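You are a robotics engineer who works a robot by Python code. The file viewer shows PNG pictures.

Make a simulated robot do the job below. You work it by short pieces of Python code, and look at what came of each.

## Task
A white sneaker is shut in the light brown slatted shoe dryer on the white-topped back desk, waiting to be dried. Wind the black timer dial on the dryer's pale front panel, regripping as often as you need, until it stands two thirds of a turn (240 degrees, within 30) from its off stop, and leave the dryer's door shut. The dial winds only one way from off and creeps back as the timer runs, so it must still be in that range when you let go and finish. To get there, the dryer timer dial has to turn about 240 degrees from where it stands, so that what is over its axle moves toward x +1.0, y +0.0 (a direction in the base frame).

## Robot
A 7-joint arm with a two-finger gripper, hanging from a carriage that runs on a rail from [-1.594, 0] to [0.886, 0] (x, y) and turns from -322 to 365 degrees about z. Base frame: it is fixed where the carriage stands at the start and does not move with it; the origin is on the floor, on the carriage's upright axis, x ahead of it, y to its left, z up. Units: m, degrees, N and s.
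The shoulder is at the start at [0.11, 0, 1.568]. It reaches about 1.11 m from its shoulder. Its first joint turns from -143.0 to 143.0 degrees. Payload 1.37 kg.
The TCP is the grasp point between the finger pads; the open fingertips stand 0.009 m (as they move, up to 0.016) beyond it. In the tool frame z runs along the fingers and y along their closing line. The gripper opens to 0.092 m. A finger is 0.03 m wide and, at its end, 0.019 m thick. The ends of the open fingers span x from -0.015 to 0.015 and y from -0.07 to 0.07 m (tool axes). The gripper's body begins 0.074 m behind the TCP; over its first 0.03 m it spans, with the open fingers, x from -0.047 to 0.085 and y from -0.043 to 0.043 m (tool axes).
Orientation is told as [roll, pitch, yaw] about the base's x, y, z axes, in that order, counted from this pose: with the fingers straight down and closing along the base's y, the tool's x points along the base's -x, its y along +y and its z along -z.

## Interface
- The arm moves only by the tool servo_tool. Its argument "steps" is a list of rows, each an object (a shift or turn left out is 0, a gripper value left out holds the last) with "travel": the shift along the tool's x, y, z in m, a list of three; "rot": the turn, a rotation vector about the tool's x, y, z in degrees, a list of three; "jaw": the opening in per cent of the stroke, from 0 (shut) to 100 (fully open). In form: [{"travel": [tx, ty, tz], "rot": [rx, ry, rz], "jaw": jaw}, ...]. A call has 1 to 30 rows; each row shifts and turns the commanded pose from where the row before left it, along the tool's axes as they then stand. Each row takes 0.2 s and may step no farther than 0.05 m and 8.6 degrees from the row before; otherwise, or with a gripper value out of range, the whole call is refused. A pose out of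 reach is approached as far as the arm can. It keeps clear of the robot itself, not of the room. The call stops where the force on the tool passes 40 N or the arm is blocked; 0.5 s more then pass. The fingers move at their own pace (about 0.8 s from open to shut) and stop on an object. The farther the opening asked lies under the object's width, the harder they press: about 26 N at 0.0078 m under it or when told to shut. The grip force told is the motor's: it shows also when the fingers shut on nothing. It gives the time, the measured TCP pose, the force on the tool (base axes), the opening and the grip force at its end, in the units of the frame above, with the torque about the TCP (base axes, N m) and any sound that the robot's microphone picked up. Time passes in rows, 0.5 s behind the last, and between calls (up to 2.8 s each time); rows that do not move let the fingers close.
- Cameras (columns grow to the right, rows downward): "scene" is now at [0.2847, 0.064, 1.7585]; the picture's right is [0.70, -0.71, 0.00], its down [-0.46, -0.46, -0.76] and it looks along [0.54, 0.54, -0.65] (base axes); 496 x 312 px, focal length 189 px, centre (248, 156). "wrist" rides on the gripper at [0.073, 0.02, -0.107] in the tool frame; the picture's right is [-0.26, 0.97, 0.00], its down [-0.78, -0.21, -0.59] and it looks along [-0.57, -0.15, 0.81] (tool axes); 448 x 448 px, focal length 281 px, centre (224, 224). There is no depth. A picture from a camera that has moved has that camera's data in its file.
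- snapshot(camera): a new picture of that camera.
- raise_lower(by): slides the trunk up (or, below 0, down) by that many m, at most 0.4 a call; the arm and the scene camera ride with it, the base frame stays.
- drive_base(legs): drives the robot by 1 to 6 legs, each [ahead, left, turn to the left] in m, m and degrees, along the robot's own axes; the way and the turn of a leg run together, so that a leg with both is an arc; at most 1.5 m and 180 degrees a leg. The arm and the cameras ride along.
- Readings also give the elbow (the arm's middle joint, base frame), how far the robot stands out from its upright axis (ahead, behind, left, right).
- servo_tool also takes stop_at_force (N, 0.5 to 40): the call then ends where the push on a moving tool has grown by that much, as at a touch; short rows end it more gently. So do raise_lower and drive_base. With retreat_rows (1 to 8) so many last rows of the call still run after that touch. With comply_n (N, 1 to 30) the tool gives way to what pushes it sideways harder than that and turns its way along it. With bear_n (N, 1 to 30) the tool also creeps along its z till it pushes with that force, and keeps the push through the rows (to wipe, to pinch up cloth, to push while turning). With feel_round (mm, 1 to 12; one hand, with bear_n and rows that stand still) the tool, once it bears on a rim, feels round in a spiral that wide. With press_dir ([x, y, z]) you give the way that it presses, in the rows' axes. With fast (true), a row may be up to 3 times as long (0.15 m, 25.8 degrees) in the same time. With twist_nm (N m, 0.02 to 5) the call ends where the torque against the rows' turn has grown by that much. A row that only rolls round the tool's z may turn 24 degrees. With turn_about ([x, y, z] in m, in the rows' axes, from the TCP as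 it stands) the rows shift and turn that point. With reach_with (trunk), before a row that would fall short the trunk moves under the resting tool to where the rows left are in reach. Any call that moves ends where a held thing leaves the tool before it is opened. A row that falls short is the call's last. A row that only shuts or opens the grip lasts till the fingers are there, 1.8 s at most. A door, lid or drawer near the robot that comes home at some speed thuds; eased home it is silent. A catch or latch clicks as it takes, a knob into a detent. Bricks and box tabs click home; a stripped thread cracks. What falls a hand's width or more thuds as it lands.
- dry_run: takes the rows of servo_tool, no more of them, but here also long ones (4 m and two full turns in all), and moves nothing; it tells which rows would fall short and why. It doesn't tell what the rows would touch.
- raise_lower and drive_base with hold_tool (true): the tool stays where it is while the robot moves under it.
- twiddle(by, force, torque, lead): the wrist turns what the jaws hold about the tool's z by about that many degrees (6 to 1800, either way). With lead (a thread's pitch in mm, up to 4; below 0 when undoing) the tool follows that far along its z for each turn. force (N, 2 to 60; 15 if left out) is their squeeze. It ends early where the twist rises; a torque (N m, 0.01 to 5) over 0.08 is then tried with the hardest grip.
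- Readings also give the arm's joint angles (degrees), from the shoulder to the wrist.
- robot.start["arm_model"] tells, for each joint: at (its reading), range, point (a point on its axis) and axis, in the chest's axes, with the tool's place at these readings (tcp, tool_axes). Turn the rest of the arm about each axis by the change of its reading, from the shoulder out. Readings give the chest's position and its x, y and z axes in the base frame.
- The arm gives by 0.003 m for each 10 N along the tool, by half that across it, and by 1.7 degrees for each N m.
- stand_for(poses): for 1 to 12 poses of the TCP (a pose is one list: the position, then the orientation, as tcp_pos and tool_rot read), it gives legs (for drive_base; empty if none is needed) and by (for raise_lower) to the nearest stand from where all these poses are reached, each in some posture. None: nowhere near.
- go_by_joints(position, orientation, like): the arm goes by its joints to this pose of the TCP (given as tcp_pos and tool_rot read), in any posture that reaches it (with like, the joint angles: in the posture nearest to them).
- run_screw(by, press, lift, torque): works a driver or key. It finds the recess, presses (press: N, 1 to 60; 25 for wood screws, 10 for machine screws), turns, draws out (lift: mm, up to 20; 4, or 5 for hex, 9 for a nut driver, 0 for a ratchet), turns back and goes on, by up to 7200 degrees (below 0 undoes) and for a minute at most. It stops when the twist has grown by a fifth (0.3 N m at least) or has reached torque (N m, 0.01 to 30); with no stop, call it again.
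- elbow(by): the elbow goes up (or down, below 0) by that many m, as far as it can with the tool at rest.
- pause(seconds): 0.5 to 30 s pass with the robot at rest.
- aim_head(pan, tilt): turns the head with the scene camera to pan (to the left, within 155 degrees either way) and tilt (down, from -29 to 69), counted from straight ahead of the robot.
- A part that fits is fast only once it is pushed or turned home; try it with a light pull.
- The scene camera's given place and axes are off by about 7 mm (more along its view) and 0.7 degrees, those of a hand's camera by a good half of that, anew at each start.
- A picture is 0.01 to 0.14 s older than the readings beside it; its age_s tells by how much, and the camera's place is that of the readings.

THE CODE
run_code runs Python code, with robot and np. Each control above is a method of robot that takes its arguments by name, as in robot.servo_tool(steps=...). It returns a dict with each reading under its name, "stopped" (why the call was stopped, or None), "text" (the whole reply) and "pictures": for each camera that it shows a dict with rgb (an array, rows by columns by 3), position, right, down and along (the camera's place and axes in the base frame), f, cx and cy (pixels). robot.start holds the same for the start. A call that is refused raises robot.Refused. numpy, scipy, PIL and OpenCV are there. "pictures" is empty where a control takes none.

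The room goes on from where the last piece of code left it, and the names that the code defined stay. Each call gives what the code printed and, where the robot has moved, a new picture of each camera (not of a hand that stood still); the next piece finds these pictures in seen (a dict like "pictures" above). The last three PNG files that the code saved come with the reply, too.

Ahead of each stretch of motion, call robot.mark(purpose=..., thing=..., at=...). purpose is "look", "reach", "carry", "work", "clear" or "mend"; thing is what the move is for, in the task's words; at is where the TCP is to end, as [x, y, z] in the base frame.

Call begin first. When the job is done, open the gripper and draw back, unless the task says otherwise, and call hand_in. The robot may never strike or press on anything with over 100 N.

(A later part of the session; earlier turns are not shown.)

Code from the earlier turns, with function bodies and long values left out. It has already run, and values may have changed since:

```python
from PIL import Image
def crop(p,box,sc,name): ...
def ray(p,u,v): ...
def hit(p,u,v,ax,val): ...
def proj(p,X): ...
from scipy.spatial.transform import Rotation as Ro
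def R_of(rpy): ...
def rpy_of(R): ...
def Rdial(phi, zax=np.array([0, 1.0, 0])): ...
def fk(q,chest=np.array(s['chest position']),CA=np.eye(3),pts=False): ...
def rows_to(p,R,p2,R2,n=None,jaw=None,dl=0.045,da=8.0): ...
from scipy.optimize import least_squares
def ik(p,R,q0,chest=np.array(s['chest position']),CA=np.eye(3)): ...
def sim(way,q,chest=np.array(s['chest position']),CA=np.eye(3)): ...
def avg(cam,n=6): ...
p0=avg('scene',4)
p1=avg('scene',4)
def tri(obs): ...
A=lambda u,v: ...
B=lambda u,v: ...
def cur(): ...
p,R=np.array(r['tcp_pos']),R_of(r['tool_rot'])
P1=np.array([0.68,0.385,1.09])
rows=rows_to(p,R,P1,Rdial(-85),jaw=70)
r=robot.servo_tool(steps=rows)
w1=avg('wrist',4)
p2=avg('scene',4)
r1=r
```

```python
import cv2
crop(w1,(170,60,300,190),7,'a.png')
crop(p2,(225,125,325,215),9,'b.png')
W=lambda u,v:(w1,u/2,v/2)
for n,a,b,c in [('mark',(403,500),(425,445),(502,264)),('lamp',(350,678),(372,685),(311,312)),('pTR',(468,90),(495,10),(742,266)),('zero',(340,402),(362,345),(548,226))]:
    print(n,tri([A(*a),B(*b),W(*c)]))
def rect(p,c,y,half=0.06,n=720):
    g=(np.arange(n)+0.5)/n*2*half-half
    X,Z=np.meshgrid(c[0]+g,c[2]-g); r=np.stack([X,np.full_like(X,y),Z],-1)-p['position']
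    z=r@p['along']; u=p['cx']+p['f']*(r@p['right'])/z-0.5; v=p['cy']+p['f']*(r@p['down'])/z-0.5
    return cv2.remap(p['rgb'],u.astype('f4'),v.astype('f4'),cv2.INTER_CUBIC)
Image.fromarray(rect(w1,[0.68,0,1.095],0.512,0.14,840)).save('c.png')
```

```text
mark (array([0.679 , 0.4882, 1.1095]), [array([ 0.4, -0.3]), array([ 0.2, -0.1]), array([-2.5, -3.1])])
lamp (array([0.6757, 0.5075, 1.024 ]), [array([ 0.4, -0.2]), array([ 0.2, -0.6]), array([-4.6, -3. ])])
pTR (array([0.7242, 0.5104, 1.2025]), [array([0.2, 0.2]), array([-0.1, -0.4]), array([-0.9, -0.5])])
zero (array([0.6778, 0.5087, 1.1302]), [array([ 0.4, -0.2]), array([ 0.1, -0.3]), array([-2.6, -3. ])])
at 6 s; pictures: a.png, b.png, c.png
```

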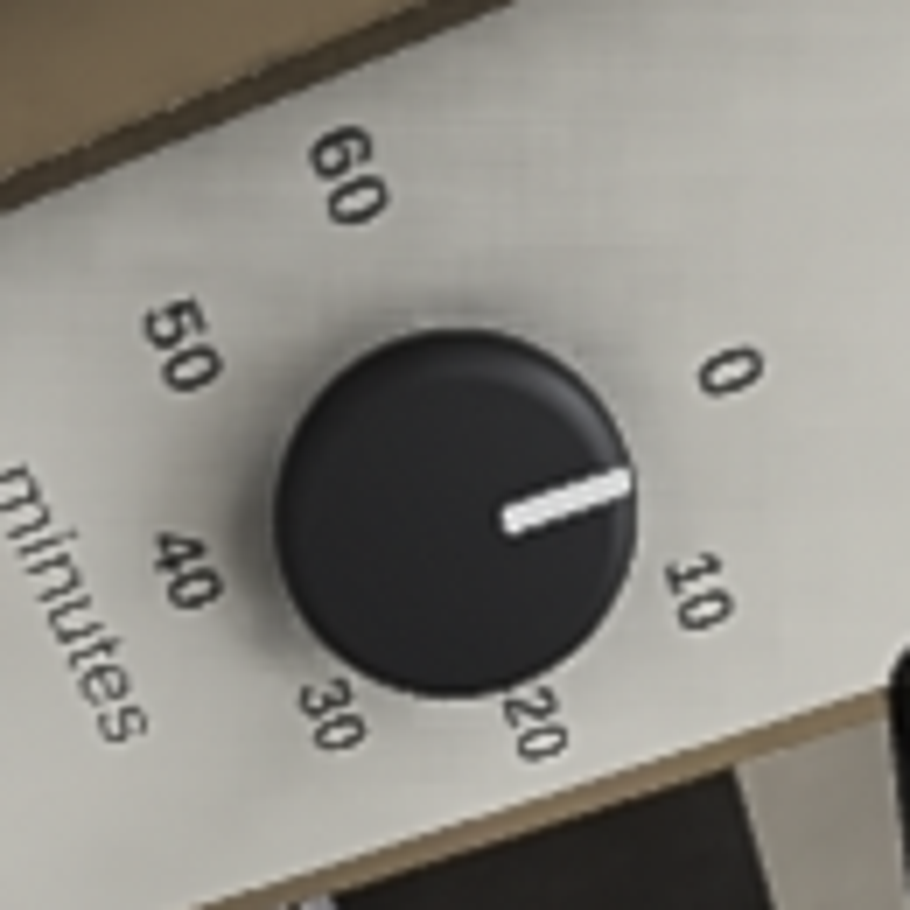

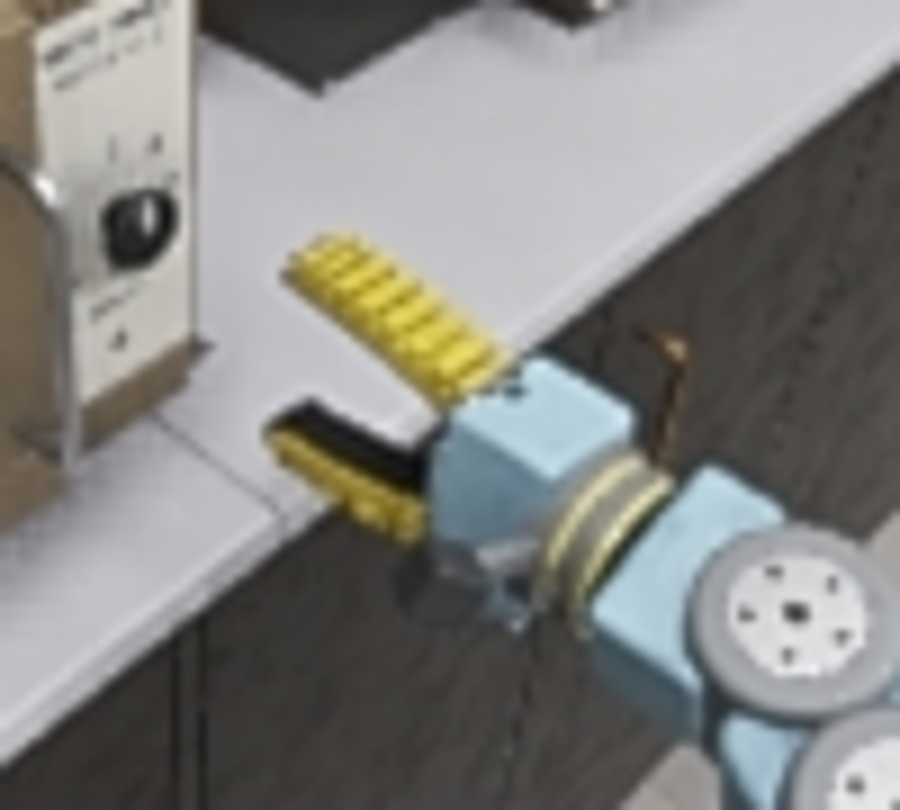

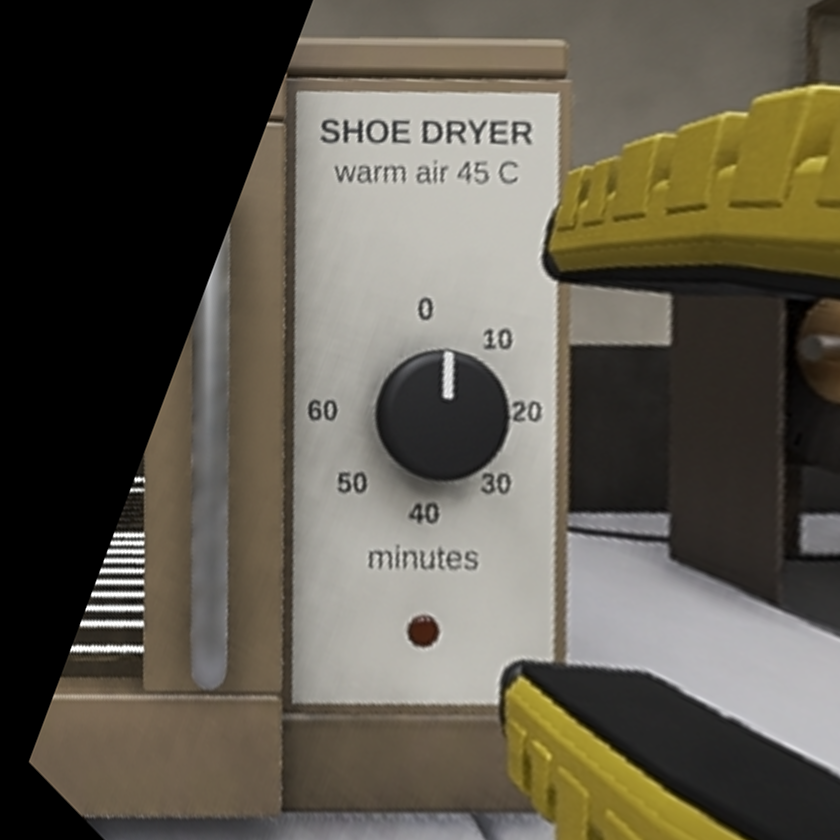

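```python
p,R=np.array(r['tcp_pos']),R_of(r['tool_rot'])
P2=np.array([0.6815,0.452,1.098])
rows=rows_to(p,R,P2,Rdial(-190),jaw=60)
d=robot.dry_run(steps=rows+[{'travel':[0,0,0.042]}]+[{'rot':[0,0,25]}]*10)['text']; print(d)
if d.startswith('every'):
    robot.mark(purpose='reach',thing='dryer timer dial',at=P2.tolist())
    r=robot.servo_tool(steps=rows); print(r['text'])
    w2=avg('wrist',4); p3=avg('scene',4); r2=r
    crop(w2,(0,0,448,448),2,'a.png')
    crop(p3,(210,115,310,205),9,'b.png')
    Image.fromarray(rect(w2,[0.68,0,1.095],0.512,0.14,840)).save('c.png')
```

```text
every row is in reach
time: 9.7
tcp_pos: [0.6812, 0.4534, 1.0988]
tool_rot: [-92.4, -79.8, -177.5]
force: [0.8, 0.9, -1.4]
wrist_torque: [0.0, 0.03, -0.02]
opening: 0.0565
gripper_force: 2.2
joint angles: [7.5, 15.4, -18.8, 15.7, 59.1, -26.9, -76.7]
elbow: [0.4887, 0.1187, 1.0088]
joints allow a turn about the tool's z of: [260.0, -100.0]
trunk travel left (down, up): [-0.2, 0.381]
robot x, y, heading: [-0.0024, -0.0032, 0.3]
stands out: [0.747, 0.14, 0.47, 0.1]
chest position: [-0.0002, 0.0011, 1.2828]
chest axes: [[1.0, 0.0, 0.0001], [0.0, 1.0, 0.0], [-0.0001, 0.0, 1.0]]
head pan, tilt: [44.7, 40.3]
at 10 s; pictures: scene, wrist, a.png, b.png, c.png
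```

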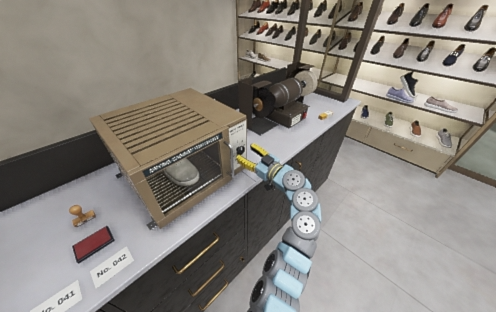

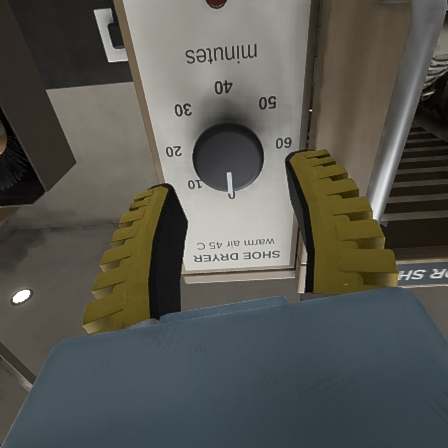

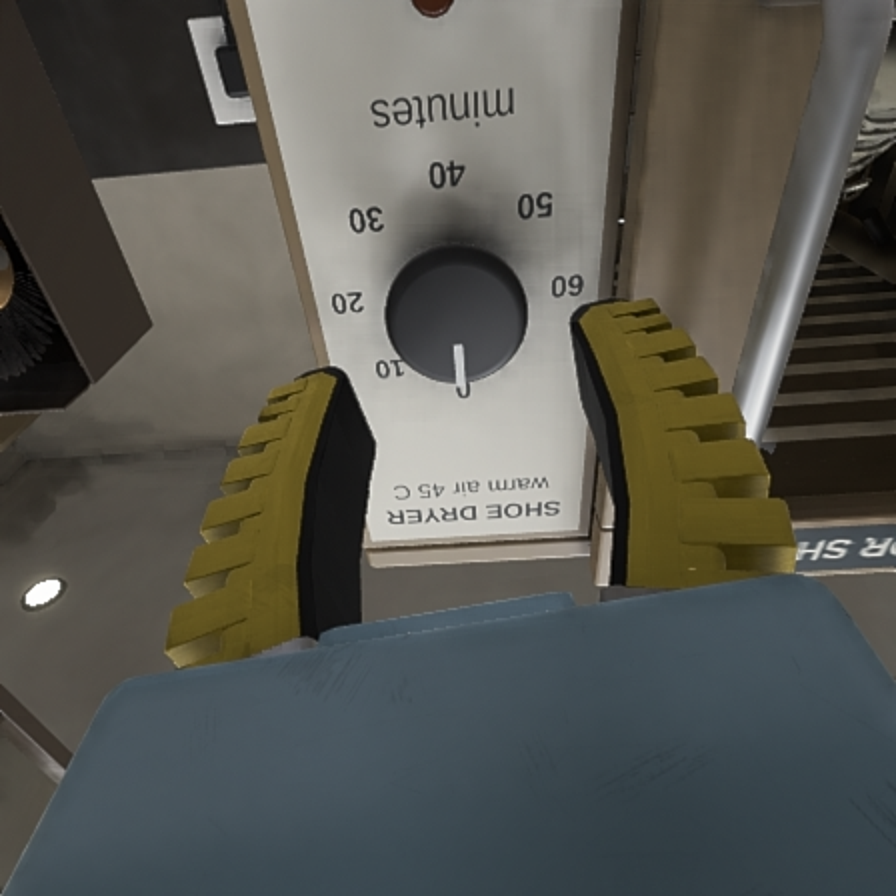

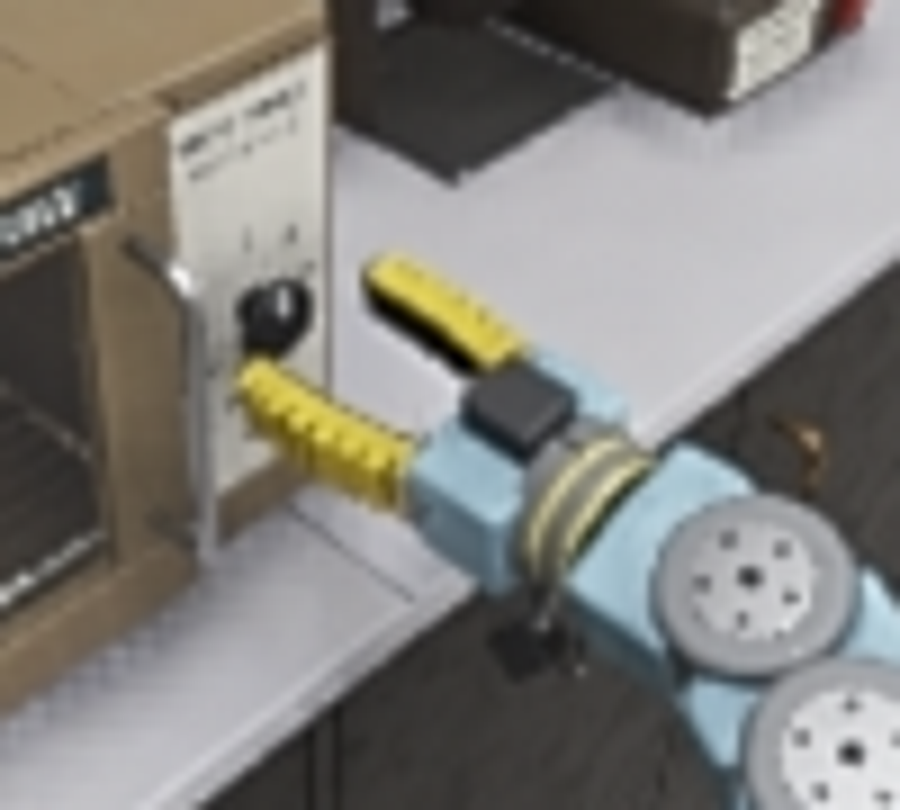

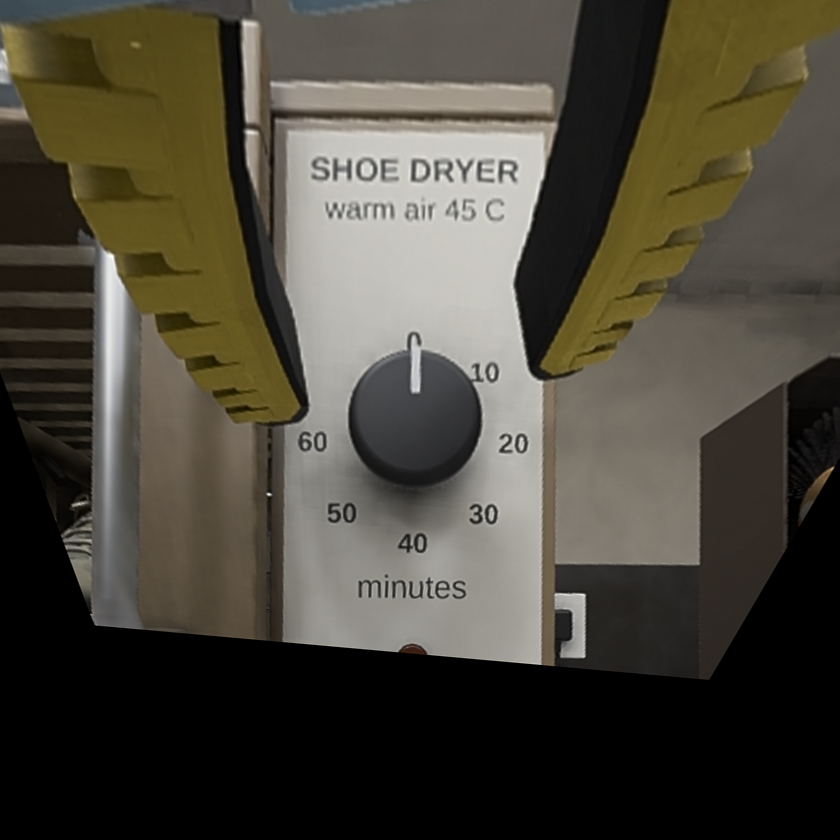

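```python
crop(w2,(70,160,210,345),6,'a.png')
crop(w2,(270,135,410,320),6,'b.png')
I1=cv2.cvtColor(rect(w1,[0.68,0,1.095],0.512,0.14,840),cv2.COLOR_RGB2GRAY).astype('f4')
I2=cv2.cvtColor(rect(w2,[0.68,0,1.095],0.512,0.14,840),cv2.COLOR_RGB2GRAY).astype('f4')
def r2w(u,v): return np.array([0.68+(u-420)/3000,0.512,1.095-(v-420)/3000])
feats={'60':(322,411),'50':(352,483),'40':(424,514),'30':(496,484),'20':(528,412),'m':(385,558),'es':(462,558),'SH':(340,132),'ER':(512,132),'wa':(352,173),'5C':(500,173),'DR':(440,132)}
corr={}
for k,(u,v) in feats.items():
    h=14 if k=='20' else 18
    T=I1[v-14:v+14,u-h:u+h]; S=I2[v+32-34:v+32+34,u-11-h-15:u-11+h+15]
    M=cv2.matchTemplate(S,T,cv2.TM_CCOEFF_NORMED); _,mx,_,(a,b)=cv2.minMaxLoc(M)
    da=0.5*(M[b,a-1]-M[b,a+1])/(M[b,a-1]-2*M[b,a]+M[b,a+1]); db=0.5*(M[b-1,a]-M[b+1,a])/(M[b-1,a]-2*M[b,a]+M[b+1,a])
    u2=u-11-15+a+da; v2=v+32-20+b+db
    corr[k]=(proj(w1,r2w(u,v)),proj(w2,r2w(u2,v2))); print(k,round(mx,2),round(u2-u,1),round(v2-v,1),tri([(w1,*corr[k][0]),(w2,*corr[k][1])]))
for w,rr in ((w1,r1),(w2,r2)):
    Rr=R_of(rr['tool_rot']); print(Rr.T@(w['position']-rr['tcp_pos']),Rr.T@w['right'],Rr.T@w['down'],Rr.T@w['along'], Rr[:,2])
```

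```text
60 0.94 -10.0 31.4 (array([0.6455, 0.5229, 1.0945]), [array([-4.7, -3.4]), array([-5.6,  4.6])])
50 0.92 -10.4 30.2 (array([0.656 , 0.5228, 1.0694]), [array([-4.7, -3. ]), array([-5.9,  5.4])])
40 0.91 -11.3 30.1 (array([0.6814, 0.5243, 1.0585]), [array([-4.1, -2.9]), array([-5.7,  5.4])])
30 0.89 -12.4 30.7 (array([0.7072, 0.5263, 1.0692]), [array([-3.3, -3. ]), array([-5.3,  4.4])])
20 0.91 -13.0 32.1 (array([0.7187, 0.5268, 1.0949]), [array([-2.8, -3.2]), array([-4.8,  3.6])])
m 0.9 -10.8 29.3 (array([0.6675, 0.5228, 1.0431]), [array([-4.7, -2.6]), array([-6.2,  6.7])])
es 0.85 -11.8 29.4 (array([0.6949, 0.5249, 1.043 ]), [array([-3.9, -2.7]), array([-5.8,  5.9])])
SH 0.93 -10.3 37.9 (array([0.6516, 0.5234, 1.1922]), [array([-3.9, -4.5]), array([-4.1,  3. ])])
ER 0.93 -13.7 38.7 (array([0.7122, 0.525 , 1.1933]), [array([-2.7, -3.7]), array([-3.6,  2.7])])
wa 0.91 -10.3 36.7 (array([0.6558, 0.5235, 1.178 ]), [array([-3.8, -4.3]), array([-4.2,  3.1])])
5C 0.93 -13.3 37.6 (array([0.708 , 0.5251, 1.1789]), [array([-2.8, -3.7]), array([-3.8,  2.8])])
DR 0.94 -12.0 38.6 (array([0.6868, 0.5244, 1.1929]), [array([-3.1, -4. ]), array([-3.8,  2.8])])
[ 0.0731  0.022  -0.1081] [-0.2632  0.9647 -0.0001] [-0.7784 -0.2124 -0.5908] [-0.5701 -0.1555  0.8068] [-0.0005  1.     -0.0052]
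[ 0.0725  0.0196 -0.1067] [-0.2632  0.9647  0.0007] [-0.7791 -0.2122 -0.5901] [-0.5691 -0.1558  0.8074] [-0.0024  1.      0.0074]
at 10 s; pictures: a.png, b.png
```

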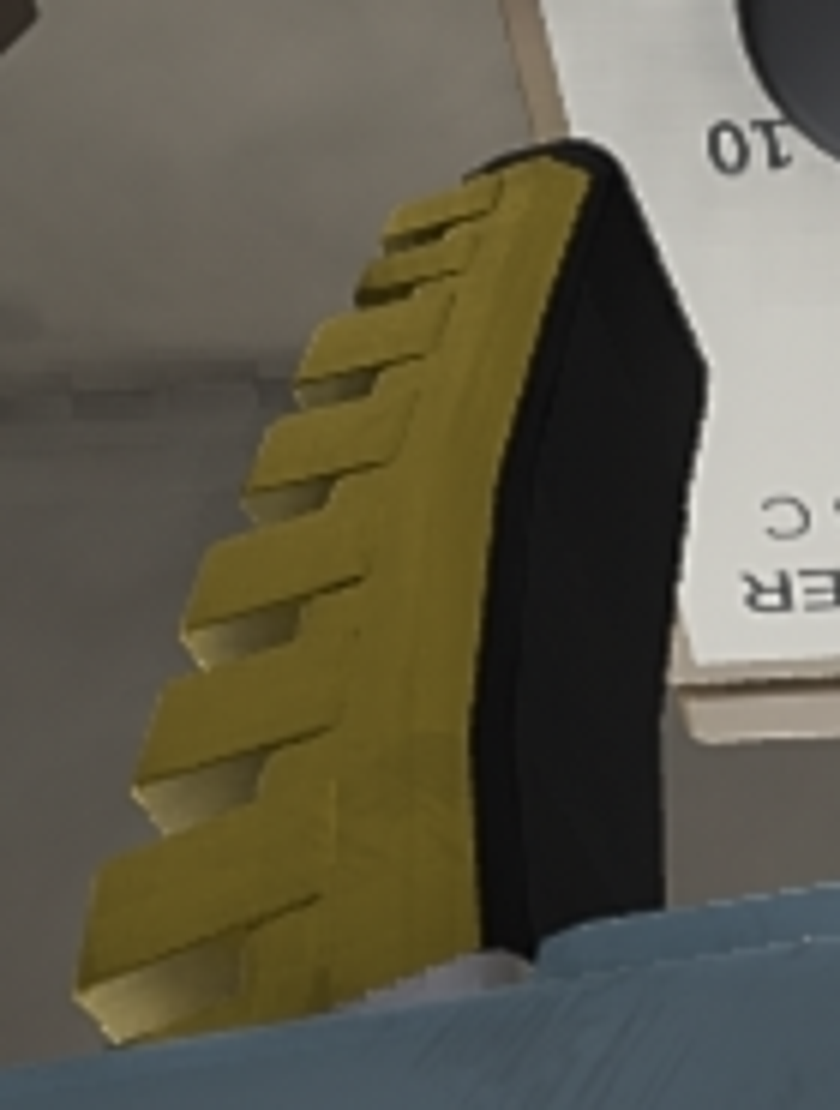

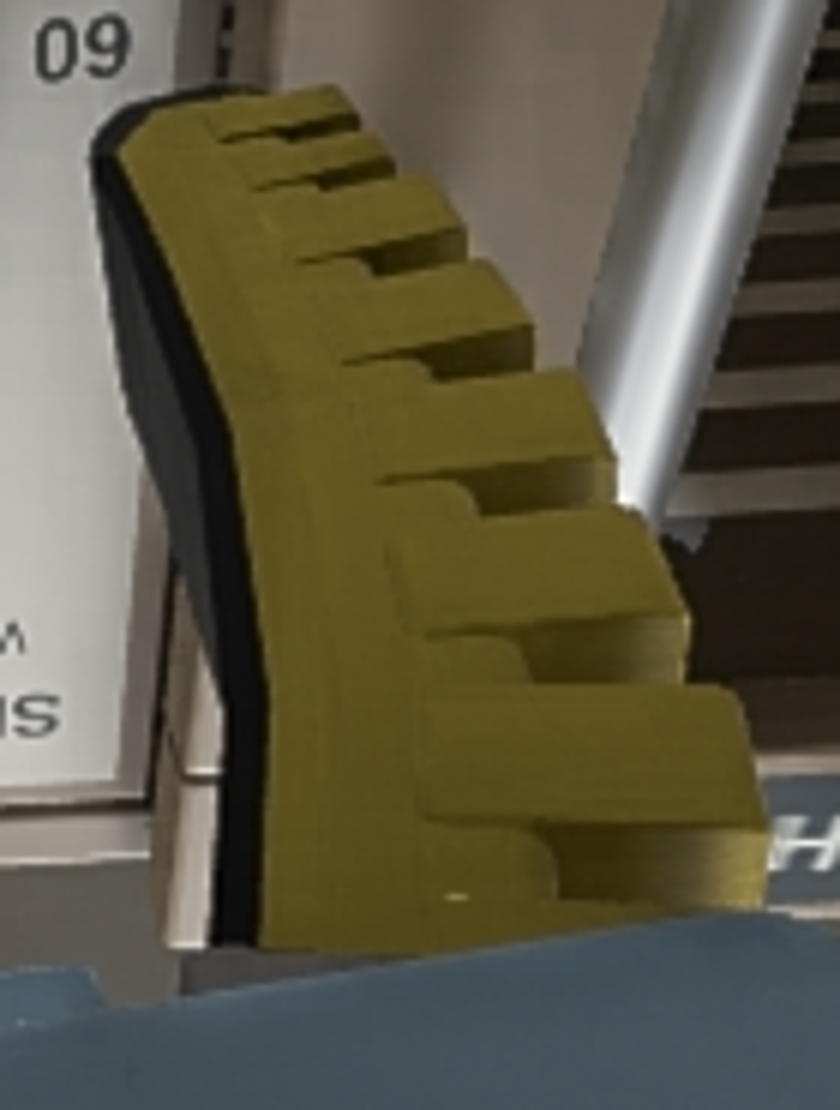

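```python
Cm=np.array([[-0.2632,0.9647,0.0003],[-0.7788,-0.2123,-0.5904],[-0.5696,-0.1556,0.8071]]).T
U,_,Vt=np.linalg.svd(Cm); Cm=U@Vt; tm=np.array([0.073,0.02,-0.107])
def toolpose(w):
    C=np.c_[w['right'],w['down'],w['along']]; R=C@Cm.T; return w['position']-R@tm,R
def fixcam(w,x):
    p,R=toolpose(w) if 'position' in w else (np.zeros(3),np.eye(3))
    C=R@Ro.from_rotvec(x[3:6]).as_matrix()@Cm
    o=dict(w); o.update(position=p+R@(tm+x[:3]),right=C[:,0],down=C[:,1],along=C[:,2]); return o
wt={'f':w2['f'],'cx':224.,'cy':224.}
L=lambda u,v:np.array([70+u/6,160+v/6]); Rr_=lambda u,v:np.array([270+u/6,135+v/6])
pairs=[(L(590,178),Rr_(118,152)),(L(383,240),Rr_(358,115)),(L(295,382),Rr_(465,228)),(L(241,494),Rr_(532,324)),(L(181,631),Rr_(613,458)),(L(133,790),Rr_(690,614)),(L(75,993),Rr_(770,830)),(L(365,575),Rr_(378,483))]
keys=list(corr)
def unpack(x):
    return x[:6],x[6:8],x[8:8+2*len(keys)].reshape(-1,2),x[8+2*len(keys):8+2*len(keys)+3*len(pairs)].reshape(-1,3),x[-6:]
def res(x,usef=1):
    m,pl,pt,fp,e=unpack(x); c1=fixcam(w1,m+e);c2=fixcam(w2,m);ct=fixcam(wt,m); o=[m[:3]/0.004,m[3:]/0.007,e[:3]/0.0008,e[3:]/0.002,[pl[1]/0.03]]
    for k,(a,b) in zip(keys,pt):
        X=[a,pl[0]+pl[1]*(a-0.68),b]; o+=[(proj(c1,X)-corr[k][0])/0.3,(proj(c2,X)-corr[k][1])/0.3]
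    for (l,r_),F in zip(pairs,fp):
        o+=[usef*(proj(ct,F*[1,-1,1])-l)/0.8,usef*(proj(ct,F)-r_)/0.8,[(F[0]-0.014)/0.003]]
    return np.concatenate(o)
x0=np.r_[np.zeros(6),0.512,0,np.array([r2w(*feats[k])[[0,2]] for k in keys]).ravel(),np.tile([0.014,0.04,-0.02],len(pairs)),np.zeros(6)]
for usef in (0.01,1):
    S=least_squares(res,x0,args=(usef,),x_scale=0.001); m,pl,pt,fp,e=unpack(S.x)
    cov=np.linalg.pinv(S.jac.T@S.jac)
    c=(pt[0]+pt[4])/2
    print('cost',S.cost,'mount',m,'plane',pl,np.sqrt(np.diag(cov))[6:10],'centre',pt[2][0],c,e); print(fp)
mfix=m
c1=fixcam(w1,m+e);c2=fixcam(w2,m)
print('mark inner',tri([(c1,170+505/7,60+522/7),(c2,458.5/2,345/2)]))
print('tool now',toolpose(w2))
print('handle',[hit(c1,150,55,1,y) for y in (0.46,0.48)],[hit(c2,410,95,1,y) for y in (0.46,0.47,0.48)])
```

```text
cost 1.2017639798828859 mount [ 0.0015 -0.0046  0.      0.0039 -0.003   0.001 ] plane [0.5225 0.005 ] [0.0049 0.0084 0.0008 0.0007] centre 0.6831404265371231 [0.6835 1.0914] [ 0.0001 -0.0001  0.      0.0002  0.0001  0.0001]
[[ 0.014   0.0307  0.0177]
 [ 0.014   0.0484  0.0145]
 [ 0.014   0.0496 -0.0053]
 [ 0.014   0.0493 -0.0182]
 [ 0.014   0.0483 -0.032 ]
 [ 0.014   0.0465 -0.0448]
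 [ 0.014   0.0439 -0.0581]
 [ 0.014   0.0366 -0.03  ]]
cost 2.9116254591822965 mount [ 0.0013 -0.0043  0.      0.0071 -0.0024 -0.0066] plane [0.522  0.0019] [0.0049 0.0079 0.0006 0.0006] centre 0.6830977308501814 [0.6832 1.0913] [ 0.0003 -0.0002  0.0001  0.0002  0.0004  0.0007]
[[ 0.0129  0.0311  0.0196]
 [ 0.014   0.0484  0.0144]
 [ 0.0146  0.0492 -0.0063]
 [ 0.015   0.0486 -0.0196]
 [ 0.0149  0.0478 -0.0331]
 [ 0.014   0.0466 -0.0448]
 [ 0.0141  0.0439 -0.0582]
 [ 0.0142  0.0365 -0.0304]]
mark inner (array([0.6831, 0.4981, 1.0976]), [array([-0.,  0.]), array([-0.,  0.])])
tool now (array([0.6815, 0.4537, 1.0993]), array([[ 0.1769, -0.9842, -0.0021],
       [ 0.0073, -0.0008,  1.    ],
       [-0.9843, -0.1769,  0.0069]]))
handle [array([0.6097, 0.46  , 1.0653]), array([0.6098, 0.48  , 1.0602])] [array([0.6128, 0.46  , 1.0524]), array([0.6069, 0.47  , 1.055 ]), array([0.601 , 0.48  , 1.0576])]
at 10 s; pictures: none, as the robot has not moved
```

```python
p,R=toolpose(w2)
PG=np.array([0.6831,0.495,1.0913])
robot.mark(purpose='reach',thing='dryer timer dial',at=PG.tolist())
Pm=np.array([PG[0],0.472,PG[2]])
rows=rows_to(p,R,Pm,Rdial(-190),n=1)+rows_to(Pm,Rdial(-190),PG,Rdial(-190),n=2)
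r=robot.servo_tool(steps=rows,stop_at_force=6); print(r['text'])
w3=avg('wrist',2)
crop(w3,(0,0,448,448),2,'a.png')
if r['stopped'] is None and np.linalg.norm(np.array(r['tcp_pos'])-PG)<0.003:
    r=robot.servo_tool(steps=[{'jaw':30}]); print(r['text'])
    w4=avg('wrist',2); crop(w4,(0,0,448,448),2,'b.png')
```

```text
time: 11.9
tcp_pos: [0.6821, 0.4942, 1.0908]
tool_rot: [-89.3, -79.8, 179.2]
force: [0.9, -0.6, 0.3]
wrist_torque: [-0.04, 0.0, 0.03]
opening: 0.0565
gripper_force: 2.3
joint angles: [5.4, 16.5, -19.2, 13.8, 58.8, -24.7, -79.8]
elbow: [0.4914, 0.1403, 1.0207]
joints allow a turn about the tool's z of: [310.0, -90.0]
trunk travel left (down, up): [-0.2, 0.381]
robot x, y, heading: [-0.0024, -0.0032, 0.3]
stands out: [0.746, 0.14, 0.51, 0.1]
chest position: [-0.0003, 0.0011, 1.2829]
chest axes: [[1.0, -0.0001, 0.0], [0.0001, 1.0, 0.0], [0.0, 0.0, 1.0]]
head pan, tilt: [44.7, 40.3]
time: 12.9
tcp_pos: [0.6842, 0.4943, 1.0902]
tool_rot: [-88.4, -80.0, 178.3]
force: [2.9, -0.7, 0.7]
mean force: [0.8, -1.36, 0.04]
wrist_torque: [-0.07, 0.04, 0.16]
opening: 0.0366
gripper_force: 21.8
joint angles: [5.5, 16.7, -19.2, 13.6, 59.0, -24.7, -79.9]
elbow: [0.4884, 0.137, 1.0194]
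joints allow a turn about the tool's z of: [310.0, -90.0]
trunk travel left (down, up): [-0.2, 0.381]
robot x, y, heading: [-0.0024, -0.0032, 0.3]
stands out: [0.747, 0.14, 0.511, 0.1]
chest position: [-0.0002, 0.0009, 1.2828]
chest axes: [[1.0, 0.0, 0.0001], [0.0, 1.0, -0.0002], [-0.0001, 0.0002, 1.0]]
head pan, tilt: [44.7, 40.3]
at 13 s; pictures: scene, wrist, a.png, b.png
```

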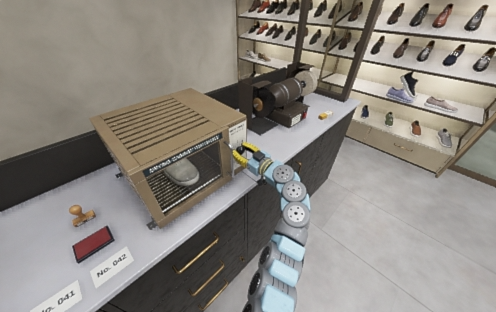

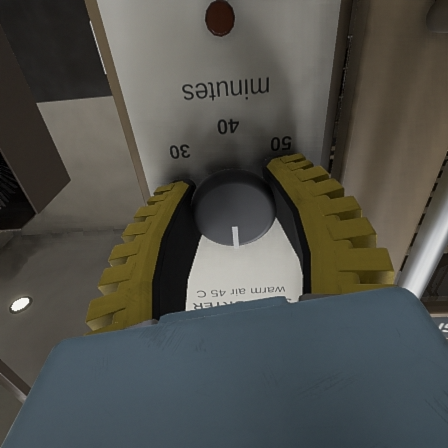

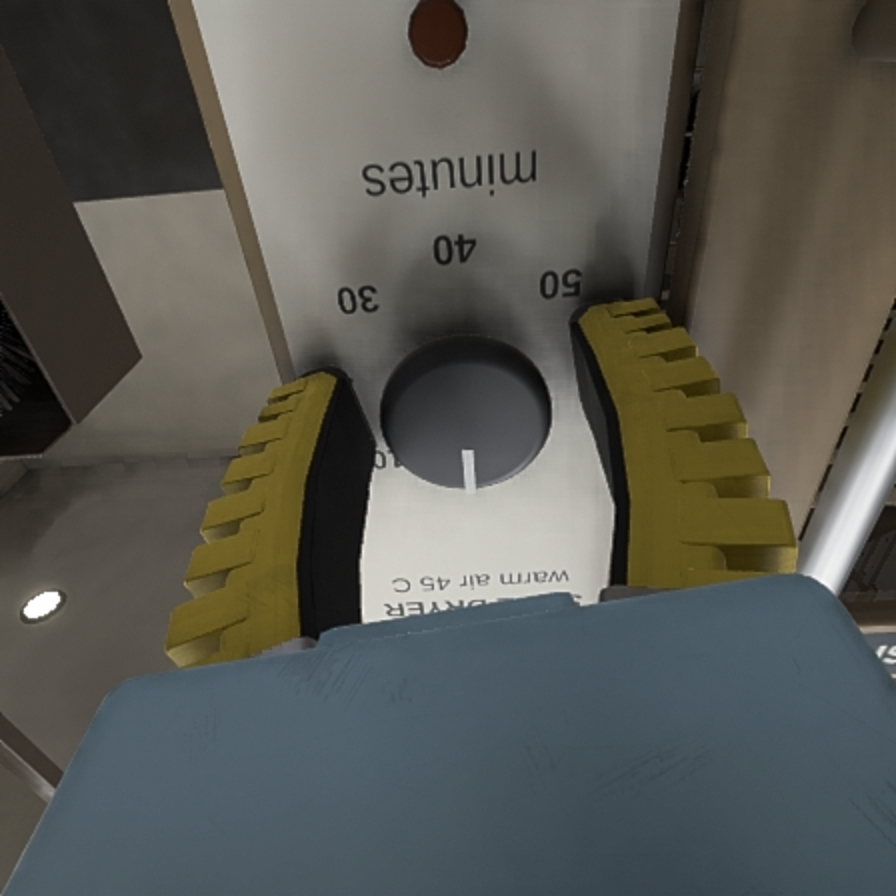

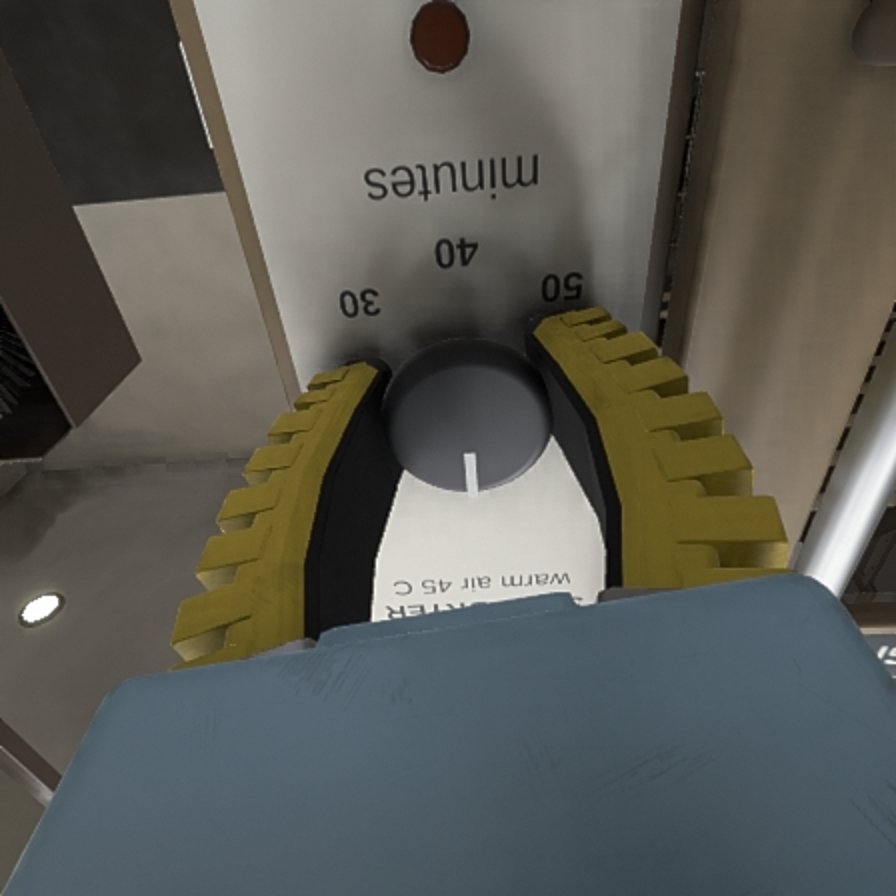

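```python
robot.mark(purpose='work',thing='dryer timer dial',at=PG.tolist())
rows=[{'rot':[0,0,a]} for a in [6,10]+[15]*14+[12,6,3]]
print(sum(x['rot'][2] for x in rows), robot.dry_run(steps=rows)['text'])
r=robot.servo_tool(steps=rows,twist_nm=0.8,stop_at_force=20); print(r['text'])
w5=avg('wrist',2); crop(w5,(0,0,448,448),2,'a.png')
Image.fromarray(rect(fixcam(w5,mfix),[0.6831,0,1.0913],0.498,0.07,840)).save('c.png')
```

```text
247 every row is in reach
time: 17.1
tcp_pos: [0.6838, 0.4951, 1.0913]
tool_rot: [-90.0, 33.0, 180.0]
force: [4.7, 0.9, 0.5]
wrist_torque: [-0.01, -0.09, 0.02]
opening: 0.0388
gripper_force: 22.2
joint angles: [29.4, 20.5, -32.3, 4.2, 62.2, -19.8, 151.0]
elbow: [0.5036, 0.0968, 1.0732]
joints allow a turn about the tool's z of: [60.0, -340.0]
trunk travel left (down, up): [-0.2, 0.381]
robot x, y, heading: [-0.0024, -0.0032, 0.3]
stands out: [0.778, 0.139, 0.512, 0.146]
chest position: [0.0019, -0.0004, 1.2838]
chest axes: [[1.0, 0.0001, 0.0007], [-0.0001, 1.0, -0.0001], [-0.0007, 0.0001, 1.0]]
head pan, tilt: [44.7, 40.3]
at 18 s; pictures: scene, wrist, a.png, c.png
```

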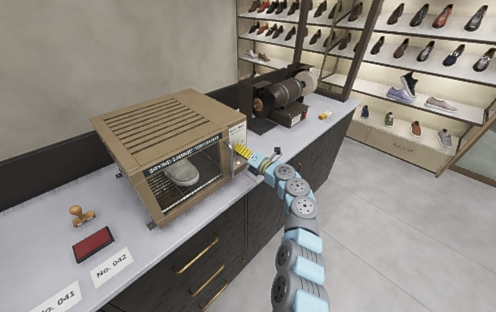

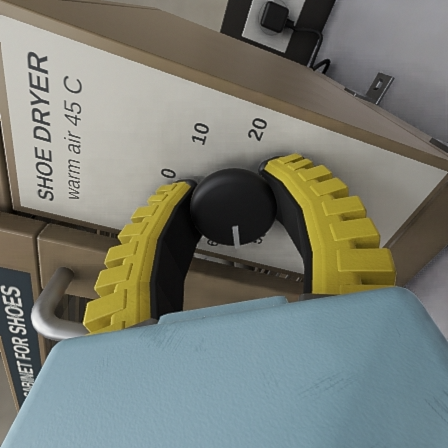

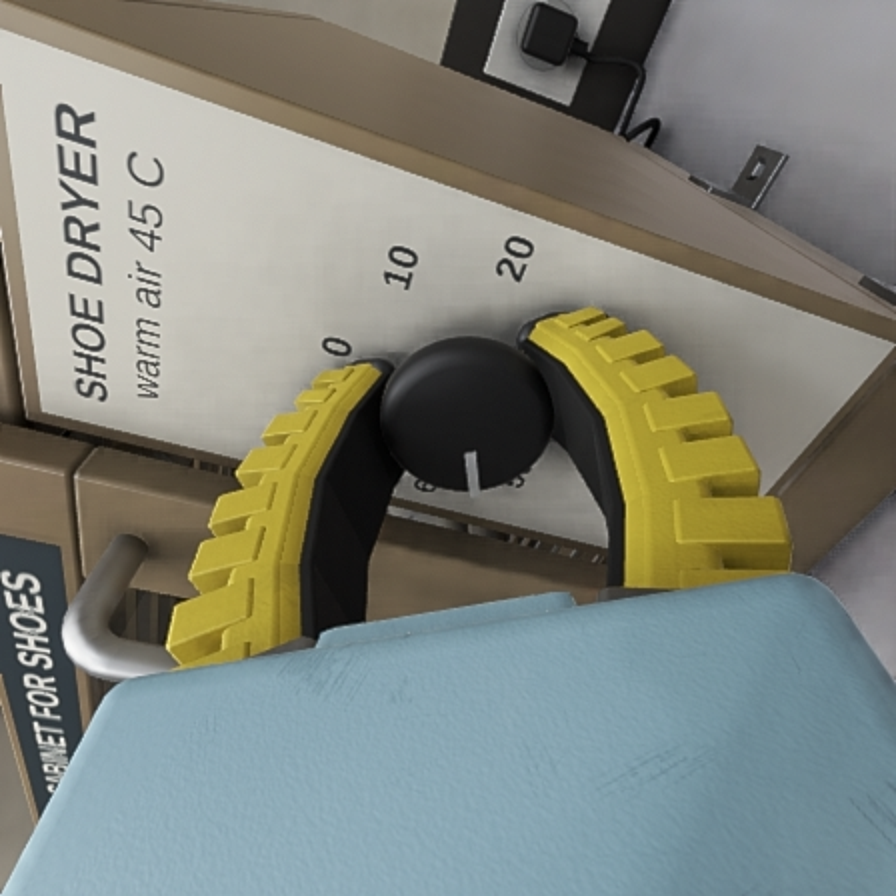

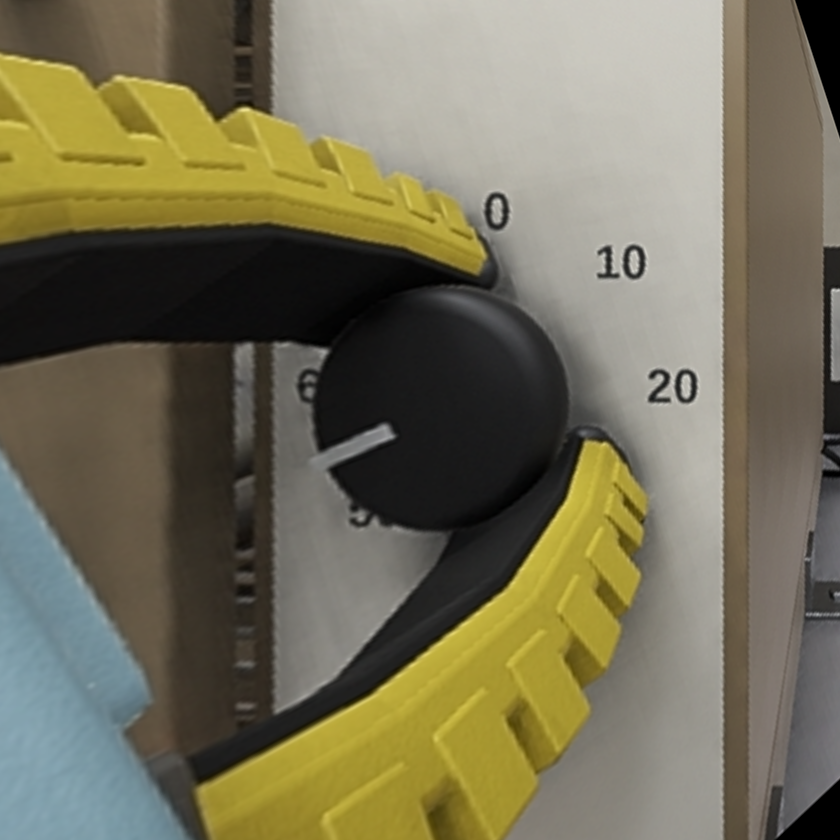

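```python
robot.mark(purpose='clear',thing='dryer timer dial',at=[0.683,0.385,1.091])
rows=[{'jaw':60},{'travel':[0,0,-0.015]},{'travel':[0,0,-0.03]},{'travel':[0,0,-0.03]},{'travel':[0,0,-0.025]},{'travel':[0,0,-0.01],'jaw':100}]
d=robot.dry_run(steps=rows)['text']; print(d)
if d.startswith('every'):
    r=robot.servo_tool(steps=rows); print(r['text'])
    w6=avg('wrist',2)
    def ang(w,name):
        I=rect(fixcam(w,mfix),[0.6831,0,1.0913],0.498,0.09,900); Image.fromarray(I).save(name)
        return I
    I6=ang(w6,'a.png')
```

```text
every row is in reach
time: 20.9
tcp_pos: [0.6819, 0.3858, 1.0925]
tool_rot: [-89.8, 33.0, 180.0]
force: [-1.4, 0.6, -0.2]
wrist_torque: [0.03, 0.0, -0.03]
opening: 0.092
gripper_force: 0.0
joint angles: [34.3, 12.8, -32.7, 12.9, 41.3, -29.4, 163.7]
elbow: [0.4698, 0.0749, 1.0305]
joints allow a turn about the tool's z of: [10.0, -340.0]
trunk travel left (down, up): [-0.2, 0.381]
robot x, y, heading: [-0.0024, -0.0032, 0.3]
stands out: [0.777, 0.14, 0.397, 0.138]
chest position: [0.0002, -0.0007, 1.2835]
chest axes: [[1.0, 0.0, 0.0], [0.0, 1.0, 0.0], [0.0, 0.0, 1.0]]
head pan, tilt: [44.7, 40.3]
at 22 s; pictures: scene, wrist, a.png
```

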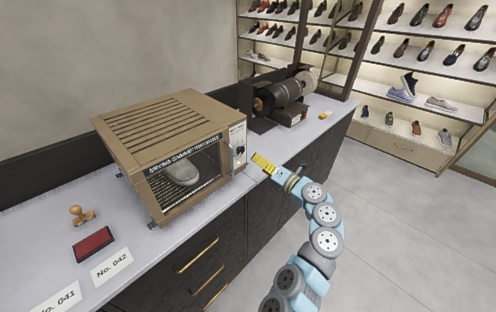

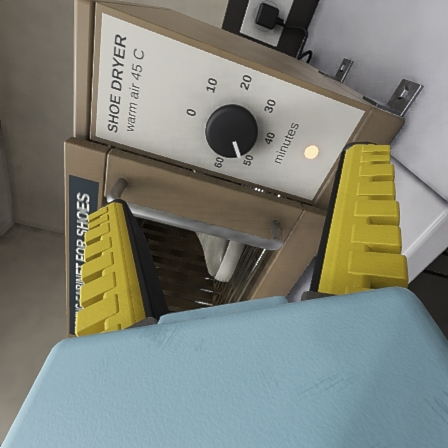

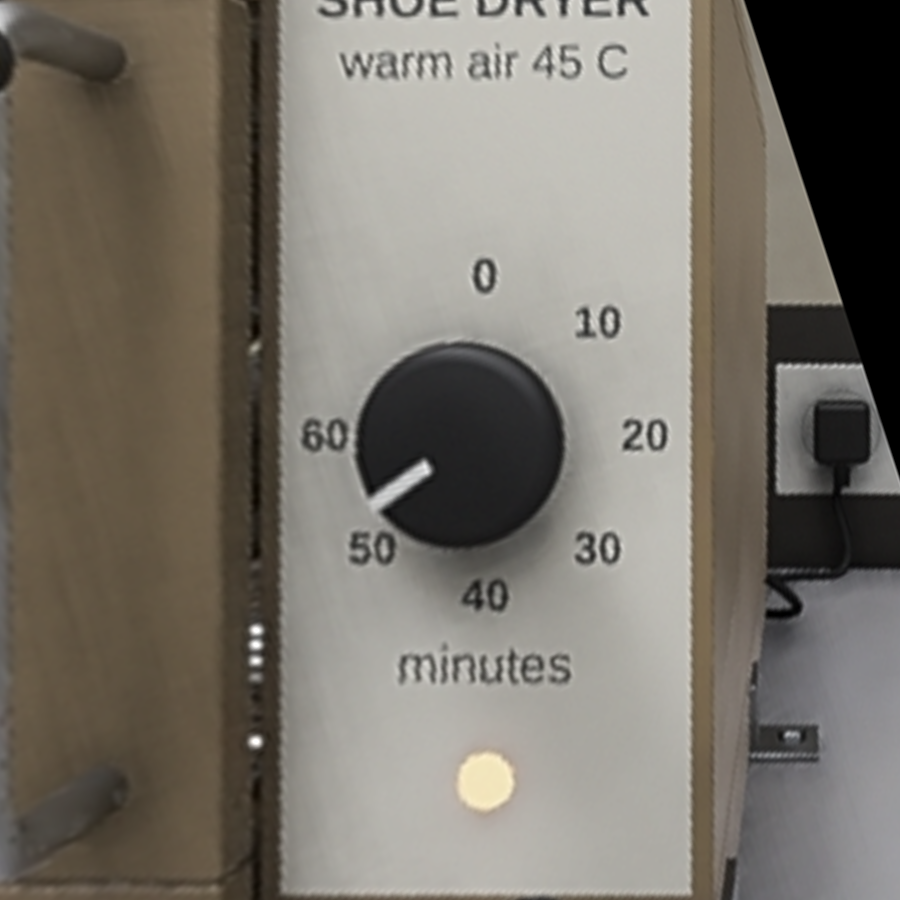

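```python
def mang(w):
    I=rect(fixcam(w,mfix),[0.6831,0,1.0913],0.498,0.03,300); g=I.mean(2)
    n,lab,st,ce=cv2.connectedComponentsWithStats((g<75).astype('u1')); k=1+np.argmax(st[1:,4])
    hull=cv2.convexHull(np.argwhere(lab==k)[:,::-1].astype('i4')); M=np.zeros(g.shape,'u1'); cv2.fillConvexPoly(M,hull,1)
    c=np.argwhere(M).mean(0); M=cv2.erode(M,np.ones((11,11),'u1'))
    P=np.argwhere((M>0)&(g>130)); m_=P.mean(0); v=np.linalg.svd(P-m_,full_matrices=False)[2][0]
    if v@(m_-c)<0: v=-v
    return np.degrees(np.arctan2(v[1],-v[0]))%360,np.degrees(np.arctan2((m_-c)[1],-(m_-c)[0]))%360
sn=robot.snapshot(camera='wrist'); print(sn['text'],sn['taken'])
print(mang(w6),mang(seen['wrist']),mang(sn['pictures']['wrist']))
if r['pictures']: print(mang(r['pictures']['wrist']))
```

```text
taken 
(np.float64(234.76370994835423), np.float64(237.5494280288212)) (np.float64(232.48892149035726), np.float64(235.58123143483175)) (np.float64(223.21413316878738), np.float64(227.64152832473633))
at 24 s; pictures: none, as the robot has not moved
```

```python
p,R=toolpose(sn['pictures']['wrist'])
PG2=np.array([0.6833,0.495,1.0912])
robot.mark(purpose='mend',thing='dryer timer dial',at=PG2.tolist())
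Pm=PG2-[0,0.02,0]
rows=rows_to(p,R,Pm,Rdial(-25),n=10,jaw=60)+rows_to(Pm,Rdial(-25),PG2,Rdial(-25),n=3)+[{'travel':[0,0,0]},{'jaw':30}]
r=robot.servo_tool(steps=rows); print(r['text'])
w7=robot.snapshot(camera='wrist')['pictures']['wrist']
Image.fromarray(rect(fixcam(w7,mfix),[0.6831,0,1.0913],0.498,0.07,840)).save('c.png')
```

```text
time: 27.9
tcp_pos: [0.6839, 0.4941, 1.09]
tool_rot: [90.5, 65.0, 0.5]
force: [-0.6, -3.2, 1.6]
mean force: [-0.32, -2.04, 0.45]
wrist_torque: [-0.02, 0.01, -0.05]
opening: 0.0363
gripper_force: 21.5
joint angles: [11.3, 16.8, -22.9, 12.1, 56.5, -24.2, 82.3]
elbow: [0.4924, 0.1338, 1.033]
joints allow a turn about the tool's z of: [140.0, -260.0]
trunk travel left (down, up): [-0.2, 0.381]
robot x, y, heading: [-0.0024, -0.0032, 0.3]
stands out: [0.746, 0.14, 0.511, 0.1]
chest position: [0.0003, -0.0009, 1.284]
chest axes: [[1.0, 0.0, 0.0], [0.0, 1.0, -0.0002], [0.0, 0.0002, 1.0]]
head pan, tilt: [44.7, 40.3]
at 28 s; pictures: scene, wrist, c.png
```

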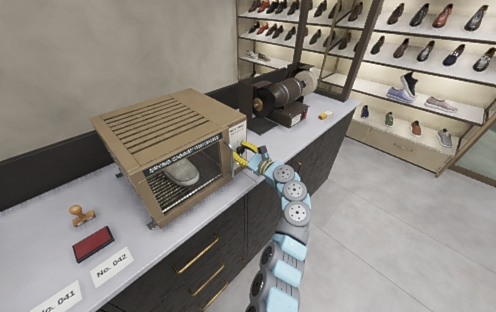

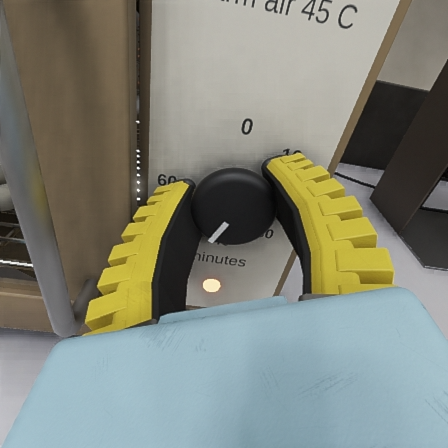

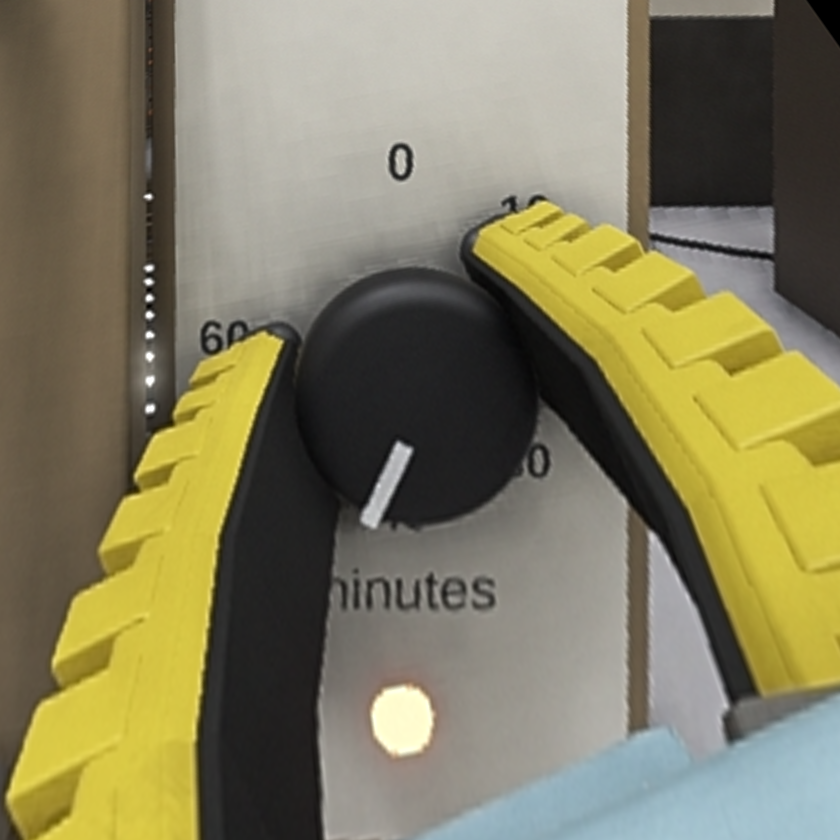

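```python
robot.mark(purpose='work',thing='dryer timer dial',at=PG2.tolist())
r=robot.servo_tool(steps=[{'rot':[0,0,a]} for a in (6,12,15,13,9,4,2)],twist_nm=0.5); print(r['text'])
w8=robot.snapshot(camera='wrist')['pictures']['wrist']
if r['stopped'] is None:
    robot.mark(purpose='clear',thing='dryer timer dial',at=[0.683,0.385,1.091])
    r=robot.servo_tool(steps=[{'jaw':60},{'travel':[0,0,-0.02]},{'travel':[0,0,-0.035]},{'travel':[0,0,-0.035]},{'travel':[0,0,-0.02],'jaw':100}]); print(r['text'])
    w9=r['pictures'].get('wrist') or robot.snapshot(camera='wrist')['pictures']['wrist']
    print('dial now',mang(w9)); ang(w9,'a.png')
Image.fromarray(rect(fixcam(w8,mfix),[0.6831,0,1.0913],0.498,0.07,840)).save('c.png')
```

```text
time: 31.2
tcp_pos: [0.6829, 0.4945, 1.0906]
tool_rot: [-89.9, 54.4, -179.9]
force: [0.9, 1.1, -0.8]
wrist_torque: [-0.04, -0.05, 0.03]
opening: 0.0388
gripper_force: 23.4
joint angles: [25.4, 18.7, -30.4, 6.8, 56.6, -21.4, 134.8]
elbow: [0.4999, 0.1117, 1.062]
joints allow a turn about the tool's z of: [80.0, -320.0]
trunk travel left (down, up): [-0.2, 0.381]
robot x, y, heading: [-0.0024, -0.0032, 0.3]
stands out: [0.766, 0.14, 0.512, 0.133]
chest position: [0.0002, -0.0003, 1.2836]
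chest axes: [[1.0, 0.0001, -0.0001], [-0.0001, 1.0, 0.0004], [0.0001, -0.0004, 1.0]]
head pan, tilt: [44.7, 40.3]
time: 33.8
tcp_pos: [0.6825, 0.384, 1.0911]
tool_rot: [-89.7, 53.9, -179.8]
force: [0.1, 0.4, 0.4]
wrist_torque: [0.0, -0.01, -0.01]
opening: 0.0921
gripper_force: 0.0
joint angles: [29.8, 13.1, -30.0, 14.1, 44.7, -29.8, 144.2]
elbow: [0.4738, 0.0762, 1.0224]
joints allow a turn about the tool's z of: [30.0, -320.0]
trunk travel left (down, up): [-0.2, 0.381]
robot x, y, heading: [-0.0024, -0.0032, 0.3]
stands out: [0.766, 0.14, 0.396, 0.13]
chest position: [0.0002, -0.0008, 1.2836]
chest axes: [[1.0, 0.0, 0.0], [0.0, 1.0, -0.0001], [0.0, 0.0001, 1.0]]
head pan, tilt: [44.7, 40.3]
dial now (np.float64(254.1219775919061), np.float64(251.66492788944836))
at 34 s; pictures: scene, wrist, a.png, c.png
```

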